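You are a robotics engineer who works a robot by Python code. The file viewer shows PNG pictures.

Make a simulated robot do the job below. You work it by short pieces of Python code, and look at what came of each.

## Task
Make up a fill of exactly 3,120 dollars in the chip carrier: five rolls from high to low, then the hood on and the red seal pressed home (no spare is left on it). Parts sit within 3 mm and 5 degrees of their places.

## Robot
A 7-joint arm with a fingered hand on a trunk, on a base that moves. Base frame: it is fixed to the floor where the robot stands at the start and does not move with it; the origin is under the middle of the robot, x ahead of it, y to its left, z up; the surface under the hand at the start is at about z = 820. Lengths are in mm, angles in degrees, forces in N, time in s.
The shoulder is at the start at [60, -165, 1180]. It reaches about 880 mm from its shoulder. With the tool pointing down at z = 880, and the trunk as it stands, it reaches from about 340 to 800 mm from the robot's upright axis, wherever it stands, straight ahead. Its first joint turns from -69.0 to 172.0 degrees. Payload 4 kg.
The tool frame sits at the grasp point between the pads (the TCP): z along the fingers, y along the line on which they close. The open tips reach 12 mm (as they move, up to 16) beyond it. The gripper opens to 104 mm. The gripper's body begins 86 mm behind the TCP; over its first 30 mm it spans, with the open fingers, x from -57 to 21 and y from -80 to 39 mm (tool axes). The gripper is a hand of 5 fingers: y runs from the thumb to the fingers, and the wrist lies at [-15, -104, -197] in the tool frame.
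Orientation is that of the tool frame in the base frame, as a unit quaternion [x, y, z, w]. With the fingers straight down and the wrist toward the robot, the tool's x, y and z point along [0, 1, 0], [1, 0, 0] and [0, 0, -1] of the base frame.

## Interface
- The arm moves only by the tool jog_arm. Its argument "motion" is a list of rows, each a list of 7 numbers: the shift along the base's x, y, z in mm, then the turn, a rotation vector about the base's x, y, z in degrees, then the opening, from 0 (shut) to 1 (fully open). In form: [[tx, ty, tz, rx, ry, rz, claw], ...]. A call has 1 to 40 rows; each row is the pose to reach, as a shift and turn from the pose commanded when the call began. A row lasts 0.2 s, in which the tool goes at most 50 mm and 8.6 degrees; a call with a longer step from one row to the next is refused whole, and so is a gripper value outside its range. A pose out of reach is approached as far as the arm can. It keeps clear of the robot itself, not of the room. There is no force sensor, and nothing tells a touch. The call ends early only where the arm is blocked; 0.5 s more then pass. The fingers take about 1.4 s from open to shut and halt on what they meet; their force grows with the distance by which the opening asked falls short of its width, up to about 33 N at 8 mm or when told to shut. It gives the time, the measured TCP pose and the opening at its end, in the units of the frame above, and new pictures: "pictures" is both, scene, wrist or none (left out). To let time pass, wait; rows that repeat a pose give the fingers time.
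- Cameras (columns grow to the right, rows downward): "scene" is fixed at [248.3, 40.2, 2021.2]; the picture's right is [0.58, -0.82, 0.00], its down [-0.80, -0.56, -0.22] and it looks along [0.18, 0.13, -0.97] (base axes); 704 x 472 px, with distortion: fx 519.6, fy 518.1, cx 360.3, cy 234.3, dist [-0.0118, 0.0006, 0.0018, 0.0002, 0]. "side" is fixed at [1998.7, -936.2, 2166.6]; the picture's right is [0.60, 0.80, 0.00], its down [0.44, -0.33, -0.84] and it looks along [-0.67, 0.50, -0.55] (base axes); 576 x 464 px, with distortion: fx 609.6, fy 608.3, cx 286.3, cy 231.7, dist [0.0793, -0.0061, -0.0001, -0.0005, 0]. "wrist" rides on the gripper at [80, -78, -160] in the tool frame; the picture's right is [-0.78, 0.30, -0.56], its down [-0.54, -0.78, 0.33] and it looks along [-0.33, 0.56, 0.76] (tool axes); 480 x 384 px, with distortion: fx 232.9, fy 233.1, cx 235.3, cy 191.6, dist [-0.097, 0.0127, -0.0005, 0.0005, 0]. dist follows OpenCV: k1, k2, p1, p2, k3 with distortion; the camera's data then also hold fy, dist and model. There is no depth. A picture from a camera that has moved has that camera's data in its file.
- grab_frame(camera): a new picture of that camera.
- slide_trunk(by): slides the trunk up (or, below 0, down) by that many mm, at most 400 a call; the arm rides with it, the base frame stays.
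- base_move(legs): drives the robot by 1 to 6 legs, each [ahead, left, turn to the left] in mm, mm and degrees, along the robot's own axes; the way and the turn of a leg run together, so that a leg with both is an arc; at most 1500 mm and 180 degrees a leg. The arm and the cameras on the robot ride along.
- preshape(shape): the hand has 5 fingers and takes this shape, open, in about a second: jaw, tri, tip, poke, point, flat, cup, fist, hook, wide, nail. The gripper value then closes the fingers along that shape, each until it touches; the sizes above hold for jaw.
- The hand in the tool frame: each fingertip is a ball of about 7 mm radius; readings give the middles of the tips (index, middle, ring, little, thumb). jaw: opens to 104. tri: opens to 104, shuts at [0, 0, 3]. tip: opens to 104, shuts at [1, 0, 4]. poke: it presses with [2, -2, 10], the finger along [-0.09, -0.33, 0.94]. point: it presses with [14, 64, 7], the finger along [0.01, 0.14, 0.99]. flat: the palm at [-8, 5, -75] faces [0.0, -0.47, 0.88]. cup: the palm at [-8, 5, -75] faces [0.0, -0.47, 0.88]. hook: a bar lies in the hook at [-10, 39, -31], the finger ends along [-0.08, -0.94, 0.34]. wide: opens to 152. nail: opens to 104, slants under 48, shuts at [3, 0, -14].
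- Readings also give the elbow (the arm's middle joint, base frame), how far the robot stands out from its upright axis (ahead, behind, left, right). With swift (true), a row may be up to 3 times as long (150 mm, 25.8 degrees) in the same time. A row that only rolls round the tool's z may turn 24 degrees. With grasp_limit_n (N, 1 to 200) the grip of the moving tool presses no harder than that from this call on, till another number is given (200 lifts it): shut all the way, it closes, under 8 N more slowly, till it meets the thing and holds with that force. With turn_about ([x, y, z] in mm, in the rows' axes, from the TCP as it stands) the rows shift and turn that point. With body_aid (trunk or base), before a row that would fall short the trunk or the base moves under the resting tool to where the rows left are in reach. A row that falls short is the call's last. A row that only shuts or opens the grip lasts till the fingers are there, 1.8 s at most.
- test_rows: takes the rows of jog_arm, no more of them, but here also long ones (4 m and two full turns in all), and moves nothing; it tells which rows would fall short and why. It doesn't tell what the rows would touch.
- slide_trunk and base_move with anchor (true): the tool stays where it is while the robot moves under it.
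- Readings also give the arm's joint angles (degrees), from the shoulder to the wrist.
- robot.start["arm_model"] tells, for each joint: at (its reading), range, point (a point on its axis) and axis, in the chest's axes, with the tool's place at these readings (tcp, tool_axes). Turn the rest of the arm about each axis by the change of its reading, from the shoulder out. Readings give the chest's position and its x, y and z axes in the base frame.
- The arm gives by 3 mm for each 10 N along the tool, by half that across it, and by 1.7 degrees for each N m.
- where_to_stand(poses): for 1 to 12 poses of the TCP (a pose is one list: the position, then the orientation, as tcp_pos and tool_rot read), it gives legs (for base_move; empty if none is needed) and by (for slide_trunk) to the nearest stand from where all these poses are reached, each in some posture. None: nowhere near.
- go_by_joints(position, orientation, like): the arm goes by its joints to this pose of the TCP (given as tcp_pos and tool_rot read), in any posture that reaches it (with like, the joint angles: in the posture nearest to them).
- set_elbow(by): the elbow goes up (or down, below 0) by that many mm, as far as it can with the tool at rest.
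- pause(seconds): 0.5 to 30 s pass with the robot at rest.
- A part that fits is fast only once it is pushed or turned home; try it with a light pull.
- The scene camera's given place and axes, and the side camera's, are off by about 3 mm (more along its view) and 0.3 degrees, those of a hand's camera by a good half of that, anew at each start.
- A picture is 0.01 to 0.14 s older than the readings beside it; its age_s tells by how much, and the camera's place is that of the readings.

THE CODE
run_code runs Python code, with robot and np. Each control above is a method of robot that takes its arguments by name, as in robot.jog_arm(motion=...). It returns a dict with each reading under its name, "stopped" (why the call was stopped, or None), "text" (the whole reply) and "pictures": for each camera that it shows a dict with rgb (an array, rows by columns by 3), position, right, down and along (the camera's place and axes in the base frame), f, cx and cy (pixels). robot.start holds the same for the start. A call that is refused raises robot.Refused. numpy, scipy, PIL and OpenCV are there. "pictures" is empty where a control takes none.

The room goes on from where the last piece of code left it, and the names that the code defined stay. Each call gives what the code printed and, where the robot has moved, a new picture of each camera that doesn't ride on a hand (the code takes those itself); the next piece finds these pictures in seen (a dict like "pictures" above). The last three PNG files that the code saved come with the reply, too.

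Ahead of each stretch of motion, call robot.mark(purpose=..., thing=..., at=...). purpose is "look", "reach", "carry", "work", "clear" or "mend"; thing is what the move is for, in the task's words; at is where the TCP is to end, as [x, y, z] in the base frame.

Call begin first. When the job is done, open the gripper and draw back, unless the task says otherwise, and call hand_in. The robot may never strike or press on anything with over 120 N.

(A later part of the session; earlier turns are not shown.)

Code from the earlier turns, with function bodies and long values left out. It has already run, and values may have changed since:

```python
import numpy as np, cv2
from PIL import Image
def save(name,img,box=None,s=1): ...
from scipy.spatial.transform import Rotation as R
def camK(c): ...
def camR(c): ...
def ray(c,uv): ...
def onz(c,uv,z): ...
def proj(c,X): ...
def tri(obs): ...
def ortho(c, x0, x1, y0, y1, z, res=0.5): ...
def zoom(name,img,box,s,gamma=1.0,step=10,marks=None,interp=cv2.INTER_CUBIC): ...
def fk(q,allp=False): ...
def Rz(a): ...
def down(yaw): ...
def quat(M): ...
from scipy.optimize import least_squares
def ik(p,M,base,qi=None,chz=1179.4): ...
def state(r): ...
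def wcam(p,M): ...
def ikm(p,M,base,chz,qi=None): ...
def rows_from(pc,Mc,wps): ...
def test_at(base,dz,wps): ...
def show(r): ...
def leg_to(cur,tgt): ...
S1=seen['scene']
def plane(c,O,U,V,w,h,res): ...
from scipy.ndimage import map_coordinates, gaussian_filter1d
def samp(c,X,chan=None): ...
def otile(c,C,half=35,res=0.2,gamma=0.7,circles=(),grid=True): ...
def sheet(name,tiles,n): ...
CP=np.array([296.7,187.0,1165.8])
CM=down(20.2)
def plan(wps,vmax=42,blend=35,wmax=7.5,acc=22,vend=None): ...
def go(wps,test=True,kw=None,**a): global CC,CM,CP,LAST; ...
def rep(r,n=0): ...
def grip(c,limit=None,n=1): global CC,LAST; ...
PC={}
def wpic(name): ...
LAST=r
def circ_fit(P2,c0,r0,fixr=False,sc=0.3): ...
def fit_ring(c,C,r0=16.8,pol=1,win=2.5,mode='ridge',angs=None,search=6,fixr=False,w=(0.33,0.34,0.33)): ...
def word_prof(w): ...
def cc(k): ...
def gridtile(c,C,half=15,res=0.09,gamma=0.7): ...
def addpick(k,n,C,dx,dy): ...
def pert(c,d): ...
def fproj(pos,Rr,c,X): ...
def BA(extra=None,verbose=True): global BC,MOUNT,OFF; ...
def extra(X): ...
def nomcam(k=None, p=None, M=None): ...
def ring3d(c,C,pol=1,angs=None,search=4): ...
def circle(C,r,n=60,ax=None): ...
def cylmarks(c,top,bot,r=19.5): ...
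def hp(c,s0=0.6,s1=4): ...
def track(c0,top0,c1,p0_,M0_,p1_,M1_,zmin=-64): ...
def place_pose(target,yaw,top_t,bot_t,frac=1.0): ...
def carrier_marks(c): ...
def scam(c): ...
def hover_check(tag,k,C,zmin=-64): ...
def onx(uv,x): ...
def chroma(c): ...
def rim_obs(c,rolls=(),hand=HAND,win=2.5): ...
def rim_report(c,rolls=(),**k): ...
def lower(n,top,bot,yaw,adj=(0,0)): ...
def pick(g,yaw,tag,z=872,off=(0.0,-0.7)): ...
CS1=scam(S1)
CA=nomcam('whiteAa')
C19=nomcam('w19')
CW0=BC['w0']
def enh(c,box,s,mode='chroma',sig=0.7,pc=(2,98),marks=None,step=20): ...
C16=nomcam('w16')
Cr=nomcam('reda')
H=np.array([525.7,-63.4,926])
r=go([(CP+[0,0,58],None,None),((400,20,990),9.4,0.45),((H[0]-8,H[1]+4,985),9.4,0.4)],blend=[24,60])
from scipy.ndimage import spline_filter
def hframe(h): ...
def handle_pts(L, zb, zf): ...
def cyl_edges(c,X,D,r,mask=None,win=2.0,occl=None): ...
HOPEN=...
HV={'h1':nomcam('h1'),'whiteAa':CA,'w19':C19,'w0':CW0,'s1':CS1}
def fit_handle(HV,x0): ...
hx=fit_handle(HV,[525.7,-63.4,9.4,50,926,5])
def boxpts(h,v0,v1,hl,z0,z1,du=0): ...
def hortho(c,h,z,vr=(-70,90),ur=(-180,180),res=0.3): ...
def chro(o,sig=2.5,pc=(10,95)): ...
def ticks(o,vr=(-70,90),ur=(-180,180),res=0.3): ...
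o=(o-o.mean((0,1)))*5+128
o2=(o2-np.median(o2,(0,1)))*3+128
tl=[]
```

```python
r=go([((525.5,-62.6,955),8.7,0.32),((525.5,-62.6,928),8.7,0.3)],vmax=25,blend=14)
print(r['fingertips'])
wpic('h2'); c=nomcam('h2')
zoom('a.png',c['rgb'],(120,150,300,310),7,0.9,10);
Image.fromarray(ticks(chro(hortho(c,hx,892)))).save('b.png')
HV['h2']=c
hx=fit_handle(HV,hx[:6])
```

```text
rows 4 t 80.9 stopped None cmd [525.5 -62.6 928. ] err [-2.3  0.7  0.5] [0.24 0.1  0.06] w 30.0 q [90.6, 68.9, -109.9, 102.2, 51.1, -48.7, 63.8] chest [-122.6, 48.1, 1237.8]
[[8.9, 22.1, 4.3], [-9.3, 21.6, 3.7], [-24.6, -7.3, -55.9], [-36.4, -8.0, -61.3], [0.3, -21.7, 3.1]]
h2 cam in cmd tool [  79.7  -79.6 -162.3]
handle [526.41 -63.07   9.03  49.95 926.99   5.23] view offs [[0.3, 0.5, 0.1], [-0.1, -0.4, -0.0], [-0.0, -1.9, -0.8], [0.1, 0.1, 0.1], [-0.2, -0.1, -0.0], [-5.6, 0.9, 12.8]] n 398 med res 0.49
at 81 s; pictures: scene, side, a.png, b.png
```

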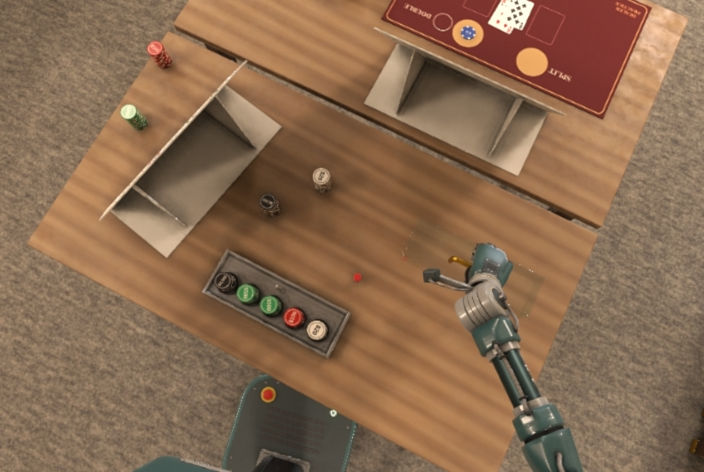

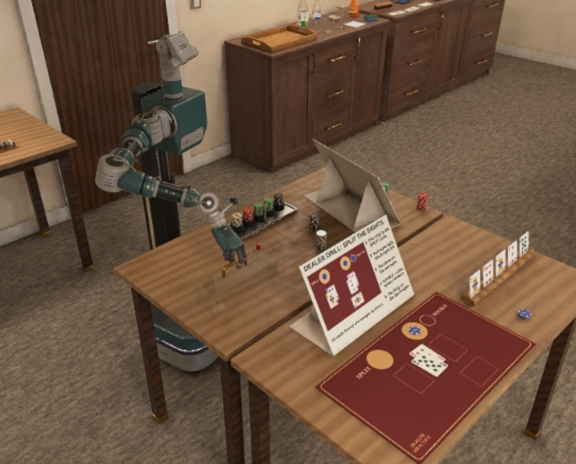

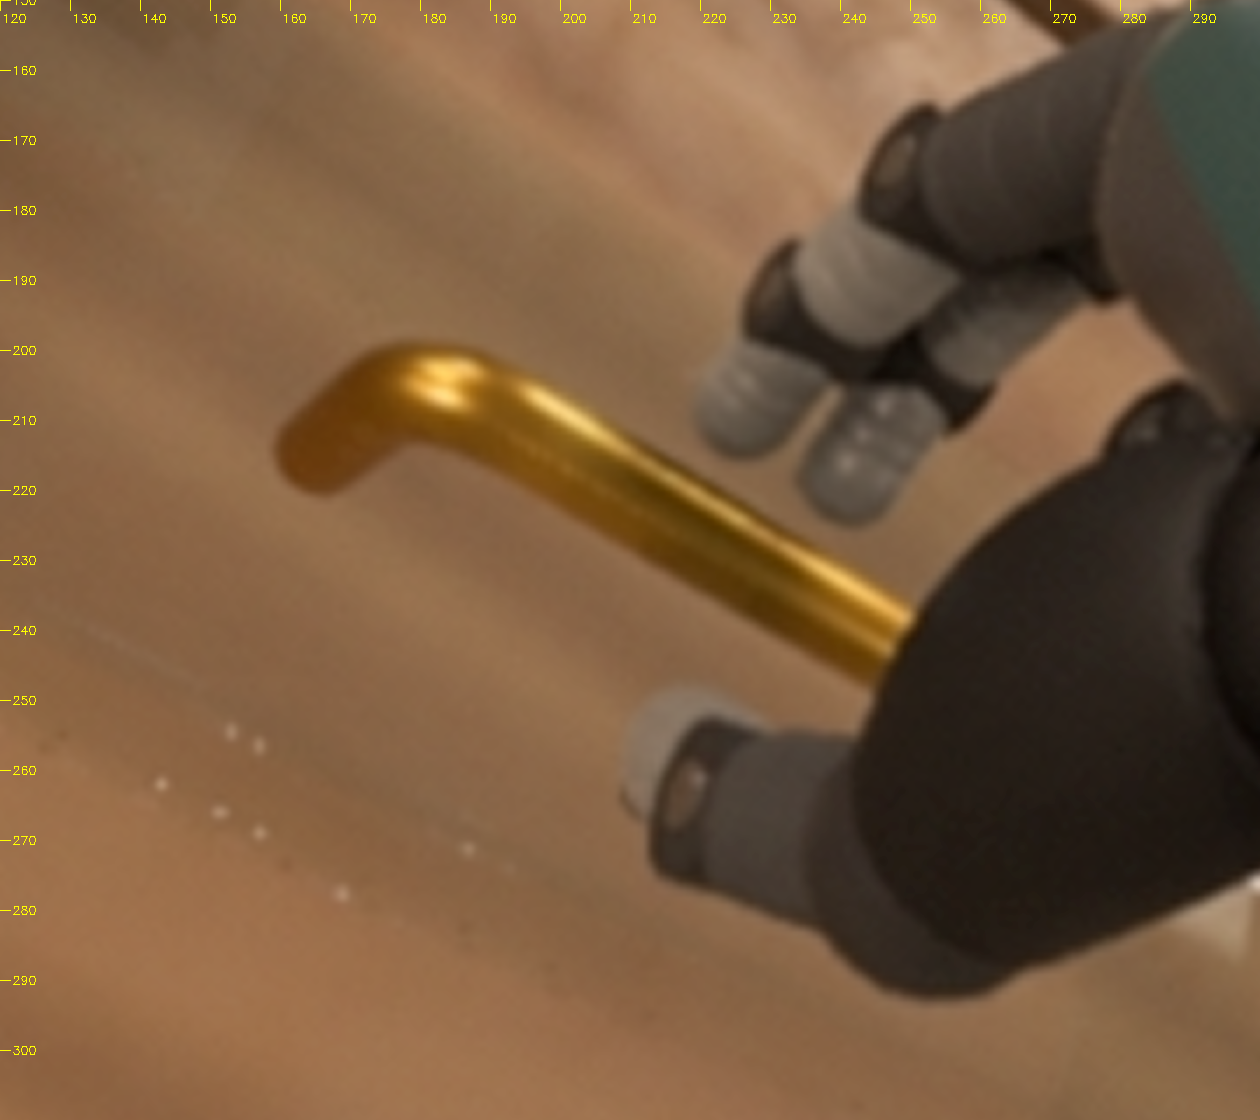

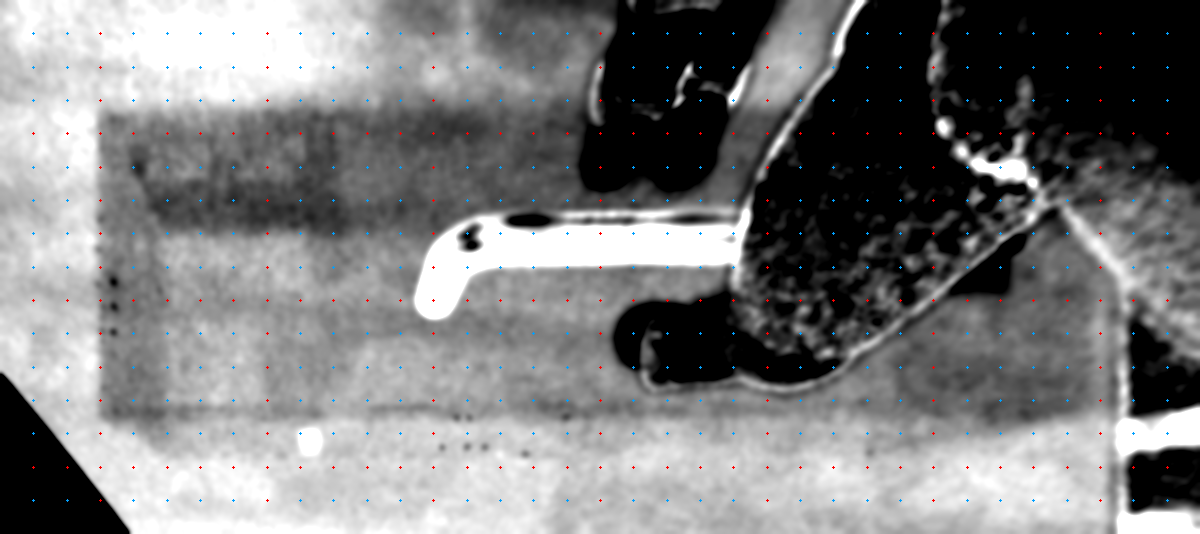

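```python
hx=np.array([526.0,-63.1,8.95,50,927,5.0])
def handle_marks(c,O,B,r=5.0):
    Pl,Dl=handle_pts(50,927,892); X=O+Pl@B.T; D=Dl@B.T; n=np.cross(D,X-c['position']); n/=np.linalg.norm(n,axis=1)[:,None]
    foot=O+circle([0,50,892],r,16)@B.T
    return [(proj(c,np.vstack([X+r*n,X-r*n,foot])),(0,255,255))]
O,v,u=hframe(hx); B0=np.c_[v,u,[0,0,1]]
tips=CP+OFF[:3]+(CM@np.array(LAST['fingertips'])[[0,1,4]].T).T
def ball(c,X,r):
    w=X-c['position']; w/=np.linalg.norm(w); a=np.cross(w,[0,0,1]); a/=np.linalg.norm(a); b=np.cross(w,a); A=np.linspace(0,6.28,24)[:,None]; return X+r*(a*np.cos(A)+b*np.sin(A))
zoom('a.png',c['rgb'],(150,185,270,280),10,0.9,10,handle_marks(c,O,B0)+[(proj(c,np.vstack([ball(c,t,7) for t in tips])),(255,0,0))]);
print('tips',tips.round(1),'bar in tool',CM.T@(O+[0,0,927]-CP-OFF[:3]))
r=grip(0.015,200)
wpic('h3'); c=nomcam('h3')
zoom('b.png',c['rgb'],(150,185,270,280),10,0.9,10,handle_marks(c,O,B0));
```

```text
tips [[545.3 -50.8 925.2]
 [547.5 -68.9 925.8]
 [503.3 -66.  926.4]] bar in tool [-0.29894625  1.20108161  2.45000308]
rows 1 t 83.1 stopped None cmd [525.5 -62.6 928. ] err [-2.2  0.7  0.6] [0.24 0.1  0.06] w 6.0 q [90.6, 68.9, -109.8, 102.3, 51.1, -48.9, 63.8] chest [-122.0, 48.2, 1237.8]
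[[10.6, 11.1, 2.8], [-7.2, 11.0, 3.8], [-24.8, -6.9, -63.2], [-35.8, -7.8, -67.4], [2.0, -7.9, 2.4]]
h3 cam in cmd tool [  79.8  -79.1 -162.5]
at 83 s; pictures: scene, side, a.png, b.png
```

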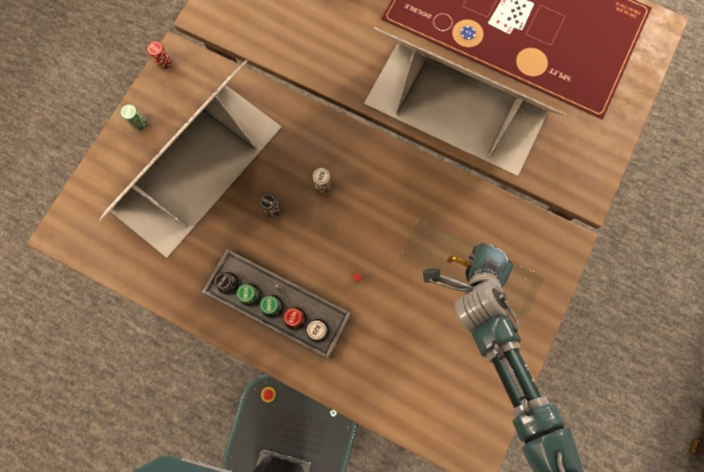

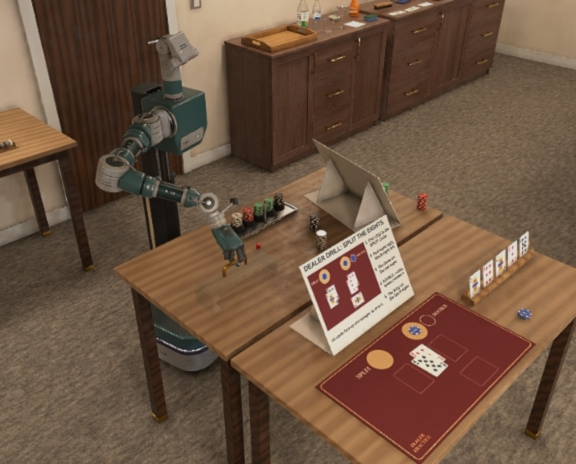

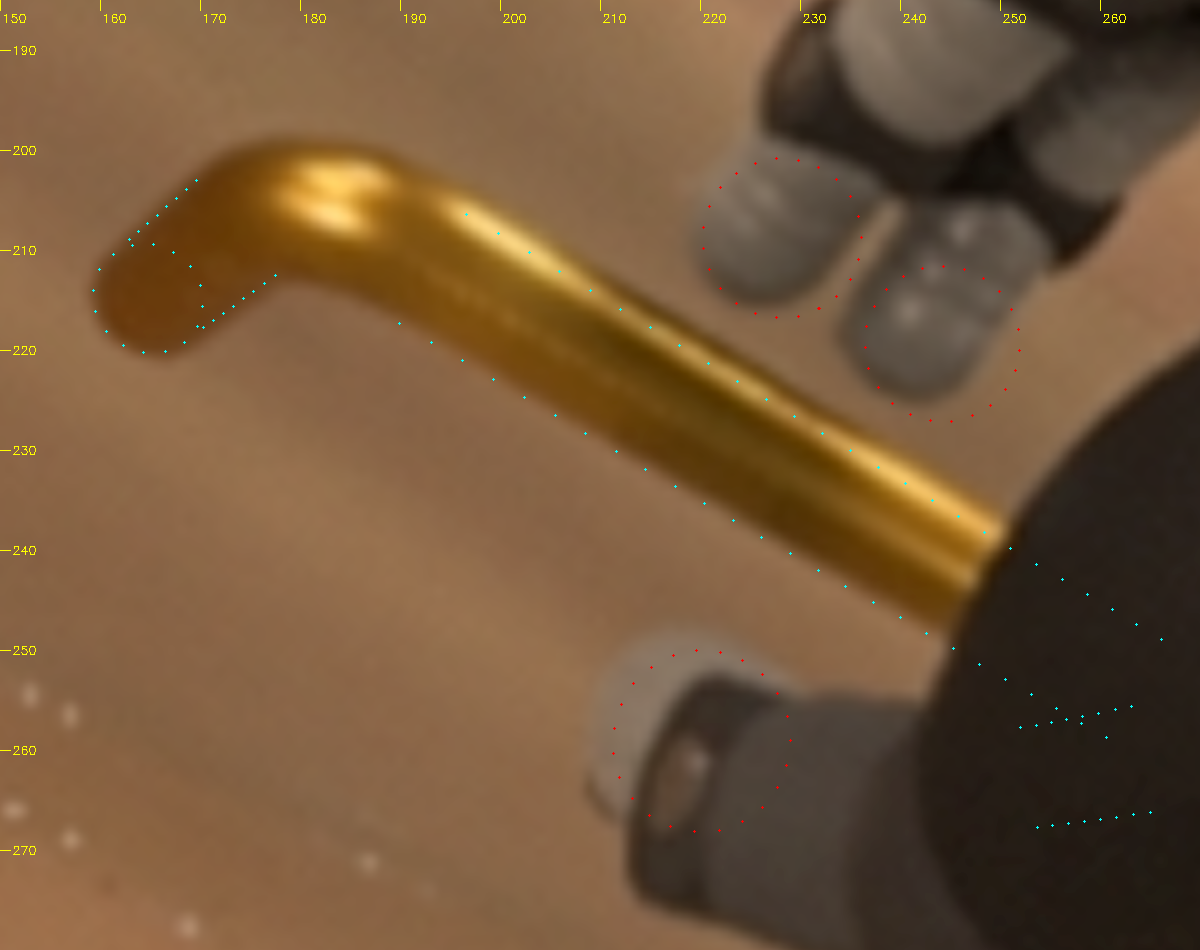

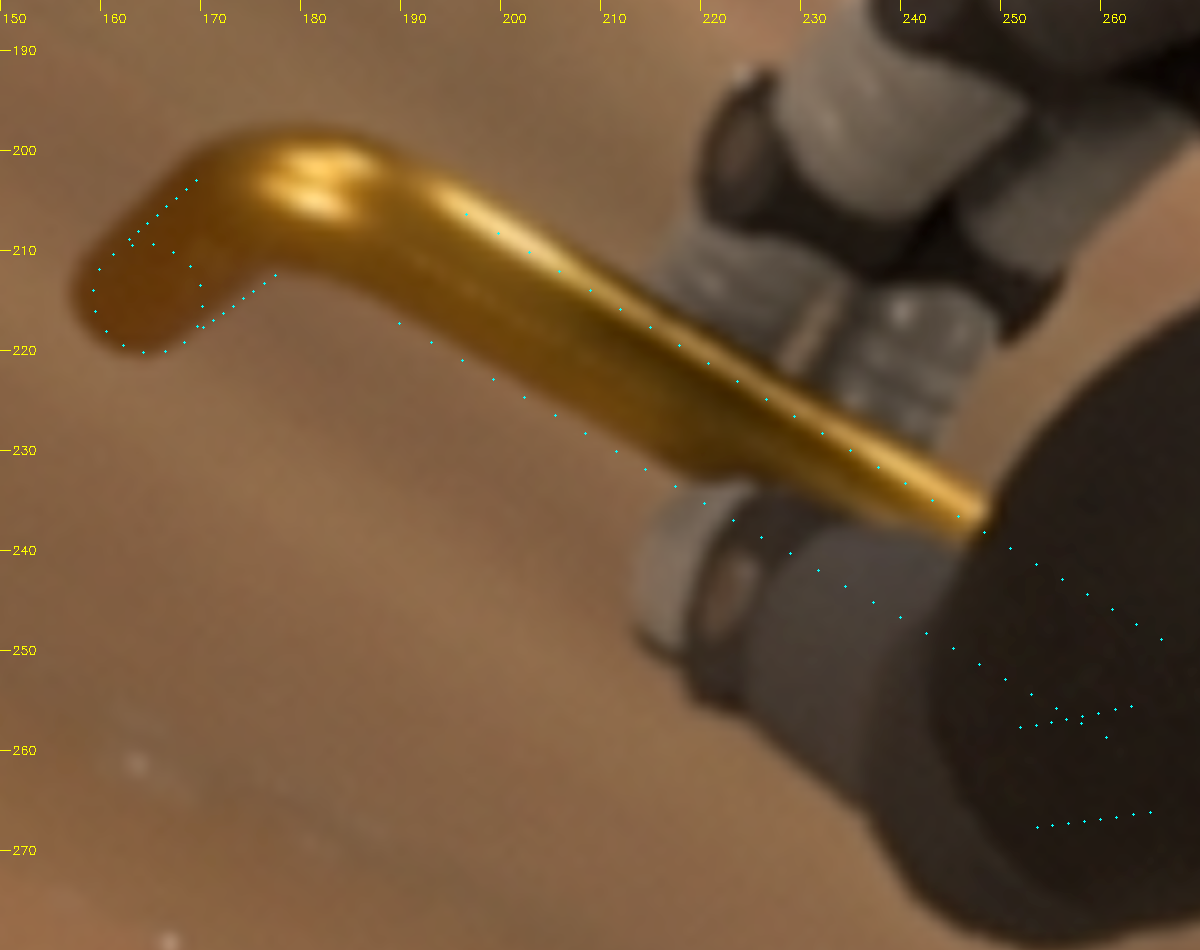

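```python
robot.mark(purpose='carry',thing='hood',at=[210.5,251.2,940])
r=go([(CP+[0,0,30],None,None)],vmax=14,acc=7); print(r['fingertips'])
wpic('h4'); c=nomcam('h4')
zoom('a.png',c['rgb'],(150,185,270,280),10,0.9,10,handle_marks(c,O+[0,0,30],B0));
sheet('b.png',[ticks(chro(hortho(nomcam('h3'),hx,892))),ticks(chro(hortho(c,hx,922)))],1)
```

```text
rows 4 t 84.8 stopped None cmd [525.5 -62.6 958. ] err [-1.7  1.   0.4] [0.24 0.1  0.22] w 5.9 q [93.3, 70.0, -107.9, 103.8, 54.7, -52.2, 60.5] chest [-122.0, 48.2, 1237.8]
[[9.7, 10.4, 4.2], [-8.2, 10.9, 4.4], [-25.6, -4.6, -64.7], [-37.4, -4.8, -70.7], [1.2, -8.2, 2.1]]
h4 cam in cmd tool [  79.7  -78.6 -162.9]
at 85 s; pictures: scene, side, a.png, b.png
```

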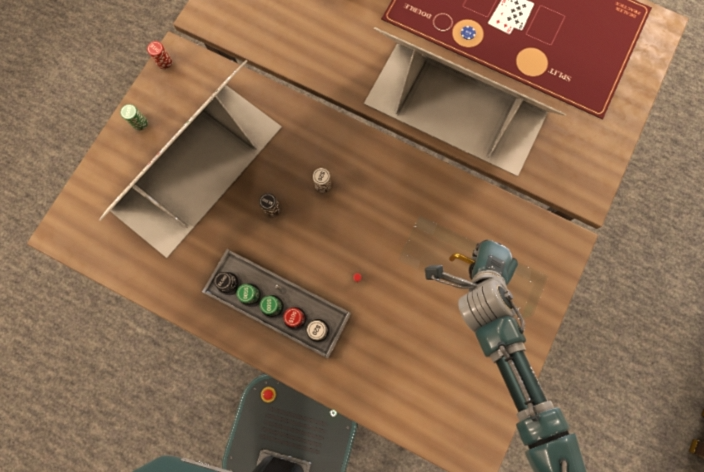

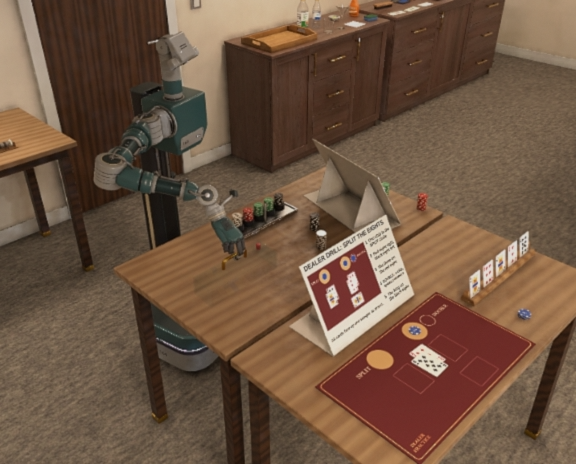

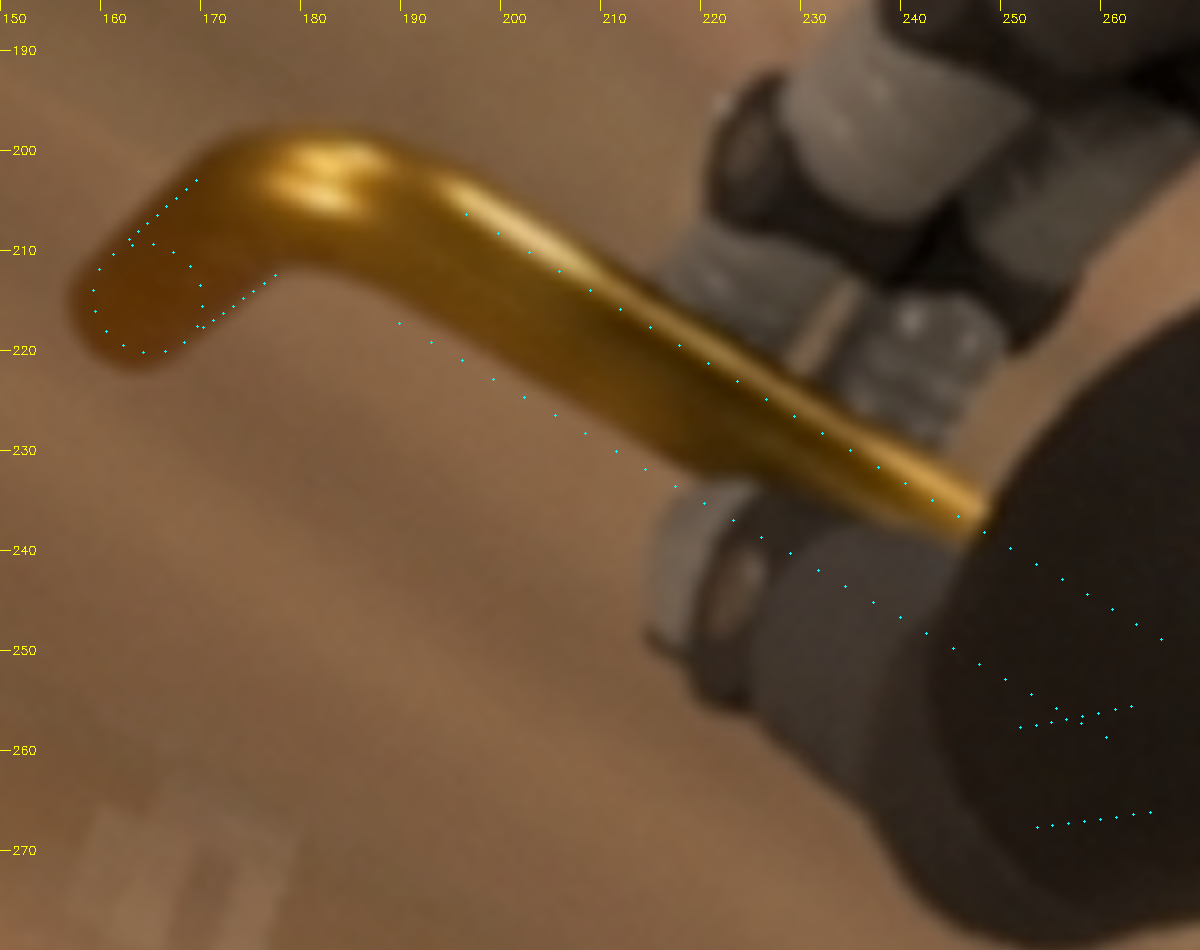

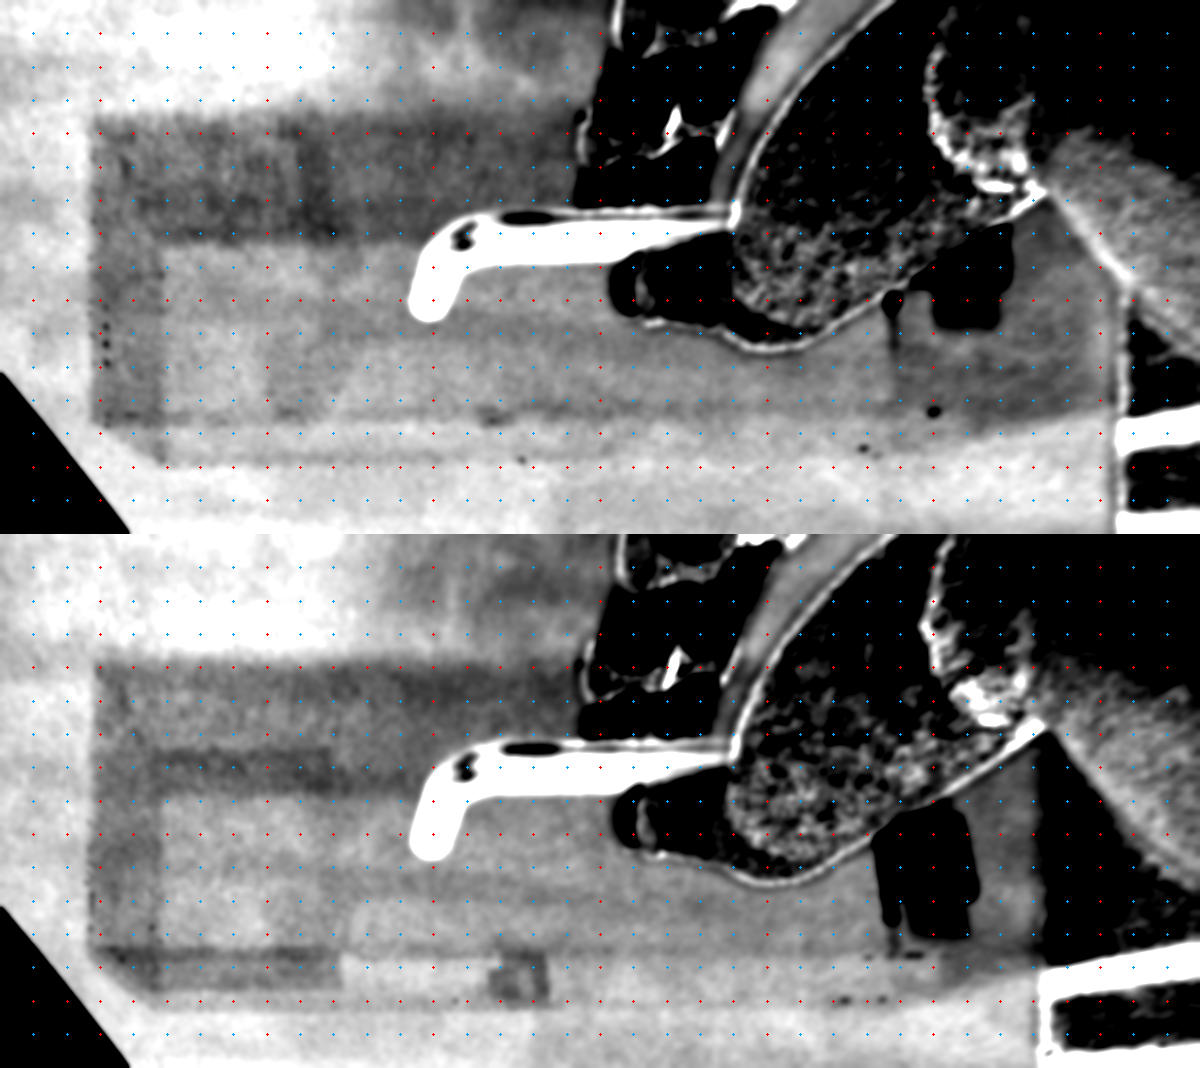

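```python
# hood local frame: origin under the handle centre at the hood's bottom; axes v (far), u (left), z
HZ=73.0
def lrg(c):
    f=np.asarray(c['rgb']).astype(float)+1; return np.log(f[...,0])-np.log(f[...,1])
def llum(c): return np.log(np.asarray(c['rgb']).astype(float).mean(2)+1)
def eprof(c,img,O,B,A,E,nrm,t):
    S=np.linspace(A,E,max(8,int(np.linalg.norm(np.array(E)-A)/0.8))); X=O+(S[:,None,:]+t[None,:,None]*np.array(nrm,float))@B.T
    p=proj(c,X.reshape(-1,3)); v=map_coordinates(img,[p[:,1],p[:,0]],order=1,mode='nearest').reshape(X.shape[:2])
    v=v-v.mean(1,keepdims=True); v=np.sort(v,0); n=len(v); return v[n//6:n-n//6].mean(0)
EDG={'topL':((-30,152,HZ),(54,152,HZ),(0,1,0)),'topF':((60,25,HZ),(60,145,HZ),(1,0,0)),'topN':((-36,-100,HZ),(-36,140,HZ),(-1,0,0)),
     'botN':((-36,-130,0),(-36,140,0),(-1,0,0)),'botF':((60,65,0),(60,140,0),(1,0,0)),'botL':((-15,152,0),(50,152,0),(0,1,0))}
def plotprofs(name,items,t):
    W_,H_=330,200; tiles=[]
    for lab,ps in items:
        im=np.full((H_,W_,3),255,np.uint8)
        for x in range(int(t[0]),int(t[-1])+1):
            X=int((x-t[0])/(t[-1]-t[0])*(W_-1)); cv2.line(im,(X,0),(X,H_),(120,120,120) if x==0 else ((190,190,190) if x%5==0 else (235,235,235)),1)
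        for p,col in zip(ps,[(255,0,0),(0,0,255)]):
            q=(p-p.min())/(np.ptp(p)+1e-9); cv2.polylines(im,[np.c_[(t-t[0])/(t[-1]-t[0])*(W_-1),H_-10-q*(H_-30)].astype(np.int32)],False,col,1,cv2.LINE_AA)
        cv2.putText(im,lab,(4,14),0,0.5,(0,0,0),1); cv2.rectangle(im,(0,0),(W_-1,H_-1),(0,0,0),1); tiles.append(im)
    sheet(name,tiles,4)
Ot=O+[0,0,819]; t=np.arange(-10,10.01,0.1); items=[]
for n,(A,E,nr) in EDG.items():
    for k,c,Oo in [('h1',nomcam('h1'),Ot),('h2',nomcam('h2'),Ot),('h3',nomcam('h3'),Ot),('h4',nomcam('h4'),Ot+[0,0,30])]:
        items.append((k+' '+n,[eprof(c,im,Oo,B0,np.array(A,float),E,nr,t) for im in (lrg(c),llum(c))]))
plotprofs('a.png',items,t)
```

```text
at 85 s; pictures: a.png
```

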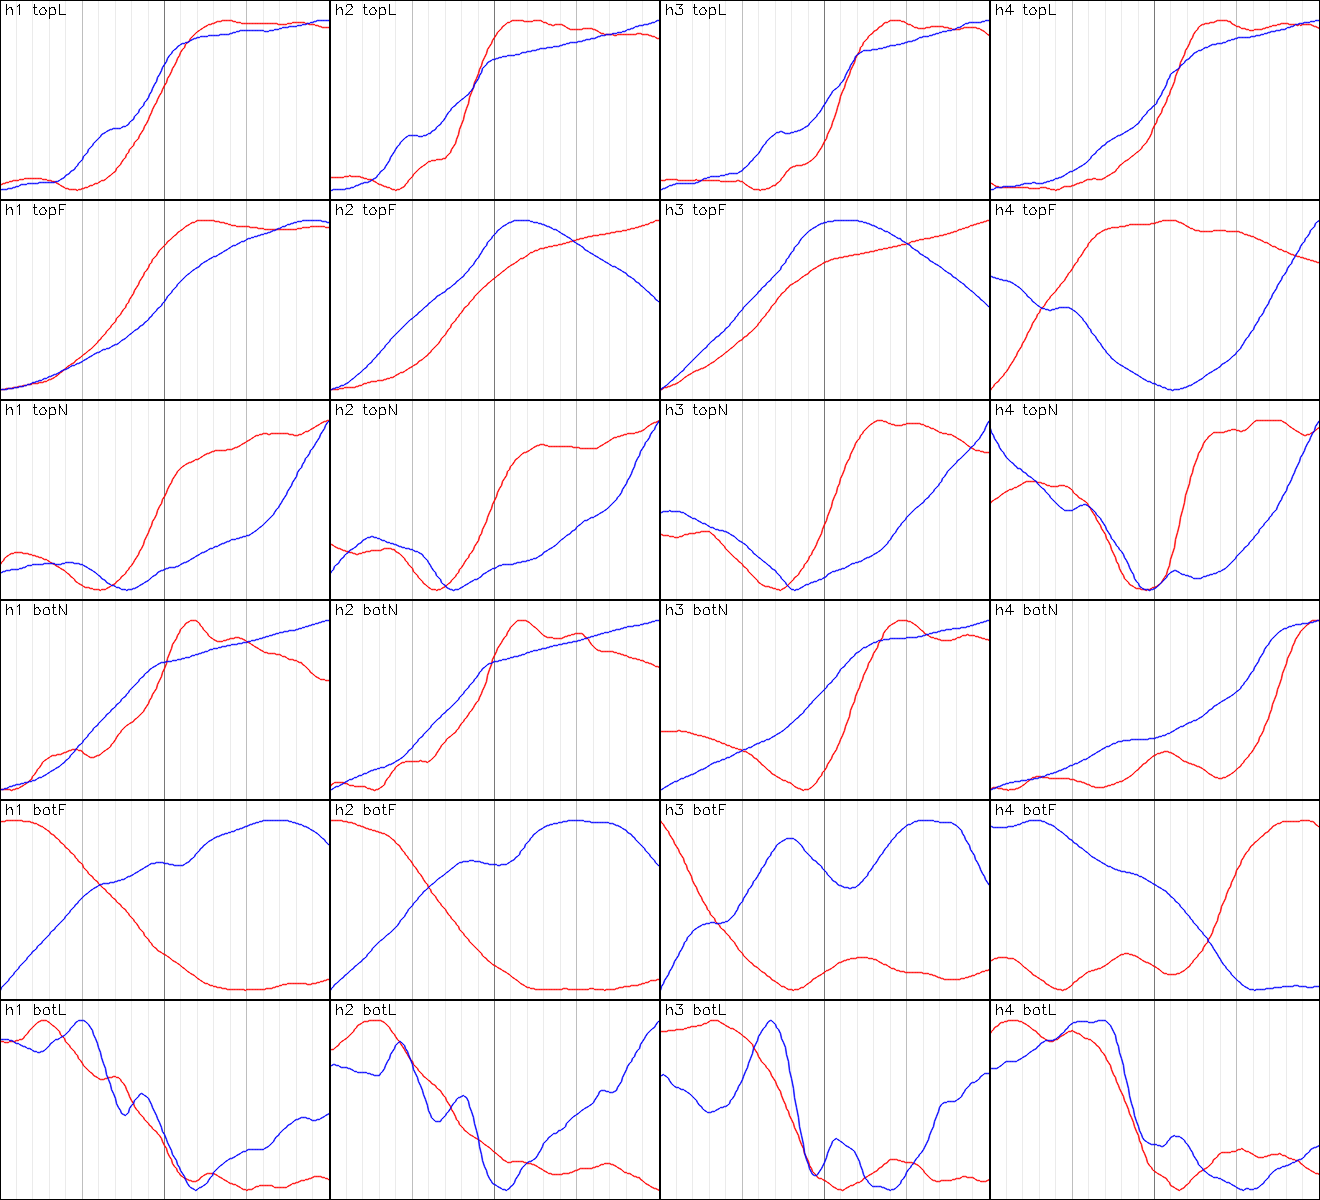

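```python
SEG=[('topL',(-30,152,HZ),(10,152,HZ),(0,1,0),1),('topL',(14,152,HZ),(54,152,HZ),(0,1,0),1),
     ('topF',(60,95,HZ),(60,145,HZ),(1,0,0),1),('topF',(60,35,HZ),(60,90,HZ),(1,0,0),1),
     ('topN',(-36,90,HZ),(-36,140,HZ),(-1,0,0),1),('topN',(-36,35,HZ),(-36,85,HZ),(-1,0,0),1),('topN',(-36,-20,HZ),(-36,30,HZ),(-1,0,0),1),('topN',(-36,-80,HZ),(-36,-25,HZ),(-1,0,0),1),('topN',(-36,-140,HZ),(-36,-85,HZ),(-1,0,0),1),
     ('botN',(-36,90,0),(-36,140,0),(-1,0,0),1),('botN',(-36,35,0),(-36,85,0),(-1,0,0),1),('botN',(-36,-20,0),(-36,30,0),(-1,0,0),1),('botN',(-36,-80,0),(-36,-25,0),(-1,0,0),1),('botN',(-36,-140,0),(-36,-85,0),(-1,0,0),1)]
EOFF={'topL':-0.8,'topF':-1.8,'topN':-0.3,'botN':-0.1}
def seg_meas(c,O,B,win,segs=None,img=None):
    img=lrg(c) if img is None else img; out=[]
    for i,(n,A,E,nr,sg) in enumerate(SEG):
        if segs is not None and i not in segs: continue
        t=np.arange(-win-2,win+2.01,0.1)+EOFF[n]; p=eprof(c,img,O,B,np.array(A,float),E,nr,t); g=sg*np.gradient(gaussian_filter1d(p,7)); j=g[20:-20].argmax()+20
        if 20<j<len(t)-21:
            mid=(np.array(A)+E)/2.; out.append((i,t[j]-EOFF[n],g[j]*1e3,ray(c,proj(c,O+B@(mid+t[j]*np.array(nr)))[0])))
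    return out
HP=[((0,u_,110),(0,1,0)) for u_ in np.arange(16,38.1,2)]+[((0,50,z_),(0,0,1)) for z_ in np.arange(77,96,2)]
HPF=[((0,u_,110),(0,1,0)) for u_ in np.arange(-24,-13,2)]
def hsil(c,O,B,win=2.5):
    f=np.asarray(c['rgb']).astype(float); im=(f[...,0]-f[...,2])/(f[...,0]+f[...,2]+10); out={}
    for i,(x,d) in enumerate(HP):
        X=O+B@np.array(x,float); D=B@np.array(d,float); n=np.cross(D,X-c['position']); n/=np.linalg.norm(n)
        for s in (-1,1):
            t=np.arange(-win-1,win+1.01,0.05); p=proj(c,X+s*(5+t)[:,None]*n); v=map_coordinates(im,[p[:,1],p[:,0]],order=3)
            g=-np.gradient(gaussian_filter1d(v,8)); j=g[20:-20].argmax()+20
            if 20<j<len(t)-21: out[(i,s)]=(5+t[j],ray(c,p[j]))
    return out
c2=nomcam('h2'); m=seg_meas(c2,Ot,B0,3); print([(SEG[i][0],round(o,1),round(g,1)) for i,o,g,_ in m])
m=seg_meas(nomcam('h1'),Ot,B0,3); print([(SEG[i][0],round(o,1),round(g,1)) for i,o,g,_ in m])
H2=hsil(c2,Ot,B0); print({k:round(v[0],1) for k,v in H2.items()})
```

```text
[('topL', np.float64(-1.0), np.float64(1.8)), ('topL', np.float64(-0.3), np.float64(1.8)), ('topF', np.float64(-0.9), np.float64(1.1)), ('topF', np.float64(-0.5), np.float64(0.9)), ('topN', np.float64(0.3), np.float64(0.7)), ('topN', np.float64(0.1), np.float64(1.0)), ('topN', np.float64(-0.0), np.float64(0.9)), ('topN', np.float64(-0.4), np.float64(0.8)), ('topN', np.float64(0.4), np.float64(0.8)), ('botN', np.float64(0.4), np.float64(0.5)), ('botN', np.float64(-0.3), np.float64(0.4)), ('botN', np.float64(-0.3), np.float64(0.5)), ('botN', np.float64(-1.6), np.float64(0.1)), ('botN', np.float64(-1.8), np.float64(0.4))]
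[('topL', np.float64(-0.1), np.float64(1.1)), ('topL', np.float64(0.8), np.float64(1.4)), ('topF', np.float64(-0.1), np.float64(1.2)), ('topF', np.float64(0.2), np.float64(0.8)), ('topN', np.float64(0.2), np.float64(0.8)), ('topN', np.float64(-1.9), np.float64(0.8)), ('topN', np.float64(-0.0), np.float64(1.0)), ('topN', np.float64(-0.5), np.float64(0.8)), ('topN', np.float64(-0.3), np.float64(1.0)), ('botN', np.float64(0.1), np.float64(0.3)), ('botN', np.float64(0.1), np.float64(0.3)), ('botN', np.float64(-0.0), np.float64(0.4)), ('botN', np.float64(-0.5), np.float64(0.2))]
{(0, -1): np.float64(2.9), (0, 1): np.float64(5.1), (1, -1): np.float64(3.0), (1, 1): np.float64(5.1), (2, -1): np.float64(3.0), (2, 1): np.float64(5.0), (3, -1): np.float64(3.0), (3, 1): np.float64(5.2), (4, -1): np.float64(5.9), (4, 1): np.float64(5.1), (5, -1): np.float64(3.0), (5, 1): np.float64(5.2), (6, -1): np.float64(3.0), (6, 1): np.float64(5.1), (7, -1): np.float64(2.9), (7, 1): np.float64(5.0), (8, -1): np.float64(2.9), (8, 1): np.float64(5.1), (9, -1): np.float64(2.8), (9, 1): np.float64(5.1), (10, -1): np.float64(2.8), (10, 1): np.float64(5.1), (11, -1): np.float64(2.9), (11, 1): np.float64(5.2), (12, -1): np.float64(5.4), (12, 1): np.float64(4.9), (13, -1): np.float64(5.4), (13, 1): np.float64(5.0), (14, -1): np.float64(5.4), (14, 1): np.float64(4.9), (15, -1): np.float64(5.4), (15, 1): np.float64(4.9), (16, -1): np.float64(5.4), (16, 1): np.float64(4.9), (17, -1): np.float64(5.4), (17, 1): np.float64(4.9), (18, -1): np.float64(5.5), (18, 1): np.float64(5.0), (19, -1): np.float64(5.5), (19, 1): np.float64(5.0), (20, -1): np.float64(5.4), (20, 1): np.float64(5.0), (21, -1): np.float64(5.6), (21, 1): np.float64(5.0)}
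at 85 s; pictures: none, as the robot has not moved
```

```python
EOFF={'topL':-1.5,'topF':-2.5,'topN':-0.2,'botN':-0.1}
HOFF={}
for (i,s),v_ in H2.items():
    if i<12:
        if s==1: HOFF[(i,s)]=5.1
    else: HOFF[(i,s)]=5.42 if s==-1 else 4.95
def foot_sil(c,O,B,win=2.5):
    f=np.asarray(c['rgb']).astype(float); im=(f[...,0]-f[...,2])/(f[...,0]+f[...,2]+10); out={}
    for a in range(115,215,15):
        d=np.array([np.cos(np.radians(a+20)),np.sin(np.radians(a+20)),0]); t=np.arange(-win-1,win+1.01,0.05)
        p=proj(c,O+(np.array([0,50,HZ])+(5+t)[:,None]*d)@B.T); v=map_coordinates(im,[p[:,1],p[:,0]],order=3); g=-np.gradient(gaussian_filter1d(v,8)); j=g[20:-20].argmax()+20
        if 20<j<len(t)-21: out[a]=(5+t[j],ray(c,p[j]),d)
    return out
F2=foot_sil(c2,Ot,B0); print({k:round(v[0],1) for k,v in F2.items()})
def hood_fit(c,O,B,segs=None,wins=(9,3,2.5),prior=None,verbose=True,img=None):
    piv=np.array([0,0,110.]); Op,Bp=O.copy(),B.copy()
    for win in wins:
        m=seg_meas(c,O,B,win,segs,img); hs=hsil(c,O,B); fs=foot_sil(c,O,B)
        def pose(x):
            B2=B@R.from_rotvec(np.radians(x[3:])).as_matrix(); return O+B@piv+B@x[:3]-B2@piv,B2
        def f(x):
            O2,B2=pose(x); r=[]
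            for i,o_,g,(ro,rd) in m:
                n,A,E,nr,sg=SEG[i]; X=O2+B2@((np.array(A)+E)/2.+EOFF[n]*np.array(nr)); D=B2@(np.array(E,float)-A); nn=np.cross(D,rd); nn/=np.linalg.norm(nn)
                r.append((X-ro)@nn/(0.35 if g>0.6 else 0.6 if g>0.3 else 1.5))
            for k,(o_,(ro,rd)) in hs.items():
                if k not in HOFF: continue
                X=O2+B2@np.array(HP[k[0]][0],float); nn=np.cross(B2@np.array(HP[k[0]][1],float),rd); nn/=np.linalg.norm(nn); r.append((-(X-ro)@nn-k[1]*HOFF[k])/0.3)
            for a,(o_,(ro,rd),d) in fs.items():
                if a not in F2: continue
                X=O2+B2@(np.array([0,50,HZ])+F2[a][0]*d); nn=np.cross(B2@np.cross([0,0,1],d),rd); nn/=np.linalg.norm(nn); r.append((X-ro)@nn/0.3)
            return np.array(r)
        def fp(x):
            O2,B2=pose(x); d=Bp.T@(O2+B2@piv-Op-Bp@piv); sg=np.array([1.5,2,1.0,5,5,5]) if prior is None else np.array(prior)
            return np.r_[f(x),np.r_[d,np.degrees(R.from_matrix(Bp.T@B2).as_rotvec())]/sg]
        s=least_squares(fp,np.zeros(6),loss='soft_l1'); O,B=pose(s.x)
    cov=np.linalg.inv(s.jac.T@s.jac)
    if verbose: print('  segs',[(i,round(o_,1),round(g,1)) for i,o_,g,_ in seg_meas(c,O,B,2.5,segs,img)]); print('  sd',np.sqrt(np.diag(cov)).round(2),'rms',np.sqrt(np.mean(f(s.x)**2)).round(2))
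    return O,B
def hood_rep(k,O,B):
    p,M=PC[k][:2]; e=R.from_matrix(B).as_euler('ZYX',degrees=True)
    print(k,'origin',O.round(1),'yaw %.2f tilt(far down) %.2f pitch(left up) %.2f'%tuple(e),'bar in tool',(M.T@(O+B@[0,0,110]-p)).round(1))
HF={}
for k,Oo in [('h2',Ot),('h3',Ot),('h4',Ot+[0,0,30])]:
    HF[k]=hood_fit(nomcam(k),Oo,B0); hood_rep(k,*HF[k])
```

```text
{115: np.float64(4.6), 130: np.float64(4.5), 145: np.float64(4.5), 160: np.float64(4.7), 175: np.float64(4.8), 190: np.float64(5.0), 205: np.float64(5.2)}
  segs [(0, np.float64(-0.2), np.float64(1.8)), (1, np.float64(0.1), np.float64(1.8)), (2, np.float64(-0.1), np.float64(1.1)), (3, np.float64(0.1), np.float64(0.9)), (4, np.float64(-0.1), np.float64(0.7)), (5, np.float64(-0.1), np.float64(1.0)), (6, np.float64(0.1), np.float64(1.0)), (7, np.float64(-0.3), np.float64(0.8)), (8, np.float64(0.8), np.float64(0.8)), (9, np.float64(0.4), np.float64(0.5)), (10, np.float64(-0.1), np.float64(0.4)), (11, np.float64(0.2), np.float64(0.5)), (13, np.float64(-0.8), np.float64(0.4))]
  sd [0.28 0.22 0.68 0.34 0.19 0.15] rms 0.43
h2 origin [526.5 -63.1 819.2] yaw 9.16 tilt(far down) -0.25 pitch(left up) -0.06 bar in tool [-0.5  0.4 -1.2]
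  segs [(0, np.float64(-0.0), np.float64(1.6)), (1, np.float64(-0.3), np.float64(1.6)), (2, np.float64(0.5), np.float64(1.1)), (3, np.float64(0.2), np.float64(0.7)), (4, np.float64(0.4), np.float64(1.0)), (5, np.float64(-0.2), np.float64(0.9)), (6, np.float64(0.2), np.float64(0.9)), (7, np.float64(0.4), np.float64(0.5)), (8, np.float64(0.1), np.float64(0.8)), (9, np.float64(0.1), np.float64(1.0)), (10, np.float64(-0.0), np.float64(0.7)), (11, np.float64(-0.0), np.float64(0.8)), (12, np.float64(-0.5), np.float64(0.5)), (13, np.float64(-0.0), np.float64(0.5))]
  sd [0.41 0.29 1.01 0.44 0.18 0.12] rms 0.4
h3 origin [523.6 -61.9 821.5] yaw 9.57 tilt(far down) 0.90 pitch(left up) -0.27 bar in tool [ 1.5 -0.  -3.5]
  segs [(0, np.float64(0.3), np.float64(1.9)), (1, np.float64(-0.1), np.float64(1.7)), (2, np.float64(-0.3), np.float64(1.2)), (3, np.float64(-0.7), np.float64(1.1)), (4, np.float64(0.3), np.float64(0.8)), (5, np.float64(0.2), np.float64(1.2)), (6, np.float64(0.1), np.float64(0.6)), (7, np.float64(0.5), np.float64(0.7)), (8, np.float64(0.8), np.float64(1.1)), (9, np.float64(-0.3), np.float64(1.1)), (10, np.float64(-0.0), np.float64(0.8)), (11, np.float64(-0.2), np.float64(1.3)), (12, np.float64(-0.5), np.float64(0.5)), (13, np.float64(-0.2), np.float64(0.7))]
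  sd [0.49 0.29 0.97 0.42 0.2  0.15] rms 0.55
h4 origin [517.5 -62.2 850.8] yaw 9.49 tilt(far down) 4.54 pitch(left up) 0.57 bar in tool [ 0.6  0.9 -2.4]
at 85 s; pictures: none, as the robot has not moved
```

```python
def hood_in_tool(k):
    p,M=PC[k][:2]; O_,B_=HF[k]; return M.T@(O_-p),M.T@B_
def hood_pose(Ow,yaw,ot,Bt,tilt=0,pitch=0):
    Bw=R.from_euler('ZYX',[yaw,tilt,pitch],degrees=True).as_matrix(); M=Bw@Bt.T; return np.array(Ow,float)-M@ot,M
ot,Bt=hood_in_tool('h4')
pp,PM=hood_pose([495,-35,932],8.3,ot,Bt,tilt=-1.0)
tgt,_=hood_pose([210.3,251.1,932],8.3,ot,Bt,-2); t2,M2=hood_pose([210.3,251.1,831],8.3,ot,Bt,-2)
print(robot.test_rows(motion=rows_from(CP,CM,[(pp,PM,0.015),(tgt,M2,.015),(t2,M2,.015)]))['text'])
r=go([(np.array([522,-60,1010]),R.from_rotvec(0.6*R.from_matrix(PM@CM.T).as_rotvec()).as_matrix()@CM,None),(pp,PM,None)],vmax=24,acc=8); print(r['fingertips'])
wpic('h5'); p,M=PC['h5'][:2]
HF['h5']=hood_fit(nomcam('h5'),p+M@ot,M@Bt); hood_rep('h5',*HF['h5'])
def hood_marks(c,O,B):
    q=[np.array(a,float) for a in [(-36,152,0),(60,152,0),(60,-152,0),(-36,-152,0)]]; L=[]
    for i in range(4):
        for z in (0,HZ): L.append(np.linspace(q[i]+[0,0,z],q[(i+1)%4]+[0,0,z],40 if i%2 else 14))
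    X=np.array([x for x,d in HP],float); D=np.array([d for x,d in HP],float)@B.T; Xw=O+X@B.T; n=np.cross(D,Xw-c['position']); n/=np.linalg.norm(n,axis=1)[:,None]
    return [(proj(c,np.vstack([O+np.vstack(L)@B.T,Xw+5*n,Xw-5*n,O+circle([0,50,HZ],5,14)@B.T])),(0,255,255))]
c=nomcam('h5'); Image.fromarray(enh(c,(10,90,330,384),4,'chroma',0.7,(25,97),hood_marks(c,*HF['h5']))).save('a.png')
```

```text
every row is in reach
fingertips at the last pose, as now bent (base frame): [[214.0, 262.0, 936.0], [216.0, 244.0, 936.0], [196.0, 225.0, 1003.0], [196.0, 213.0, 1009.0], [196.0, 250.0, 936.0]]
rows 7 t 86.7 stopped None cmd [ 492.5  -36.  1039.5] err [-2.4  1.   1.4] [0.1  0.23 0.43] w 7.3 q [99.1, 72.7, -102.7, 116.6, 51.9, -64.3, 66.5] chest [-121.7, 49.4, 1242.4]
[[4.6, 12.3, 2.8], [-8.2, 10.9, 4.4], [-25.6, -4.6, -64.7], [-37.4, -4.8, -70.7], [1.2, -8.2, 2.1]]
h5 cam in cmd tool [  79.4  -78.6 -161.5]
  segs [(0, np.float64(0.3), np.float64(1.6)), (1, np.float64(0.1), np.float64(1.6)), (2, np.float64(-1.1), np.float64(1.2)), (3, np.float64(-0.2), np.float64(1.0)), (4, np.float64(0.5), np.float64(0.7)), (5, np.float64(0.2), np.float64(0.7)), (6, np.float64(0.6), np.float64(0.8)), (7, np.float64(-0.1), np.float64(0.7)), (8, np.float64(0.7), np.float64(1.2)), (9, np.float64(-0.2), np.float64(0.8)), (10, np.float64(-0.1), np.float64(0.9)), (11, np.float64(-0.0), np.float64(1.0)), (12, np.float64(-0.2), np.float64(0.4)), (13, np.float64(-0.2), np.float64(0.5))]
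  sd [0.45 0.25 0.81 0.37 0.18 0.15] rms 0.6
h5 origin [491.7 -35.6 933.2] yaw 5.27 tilt(far down) 0.62 pitch(left up) 0.31 bar in tool [-0.2  0.8 -3.6]
at 87 s; pictures: scene, side, a.png
```

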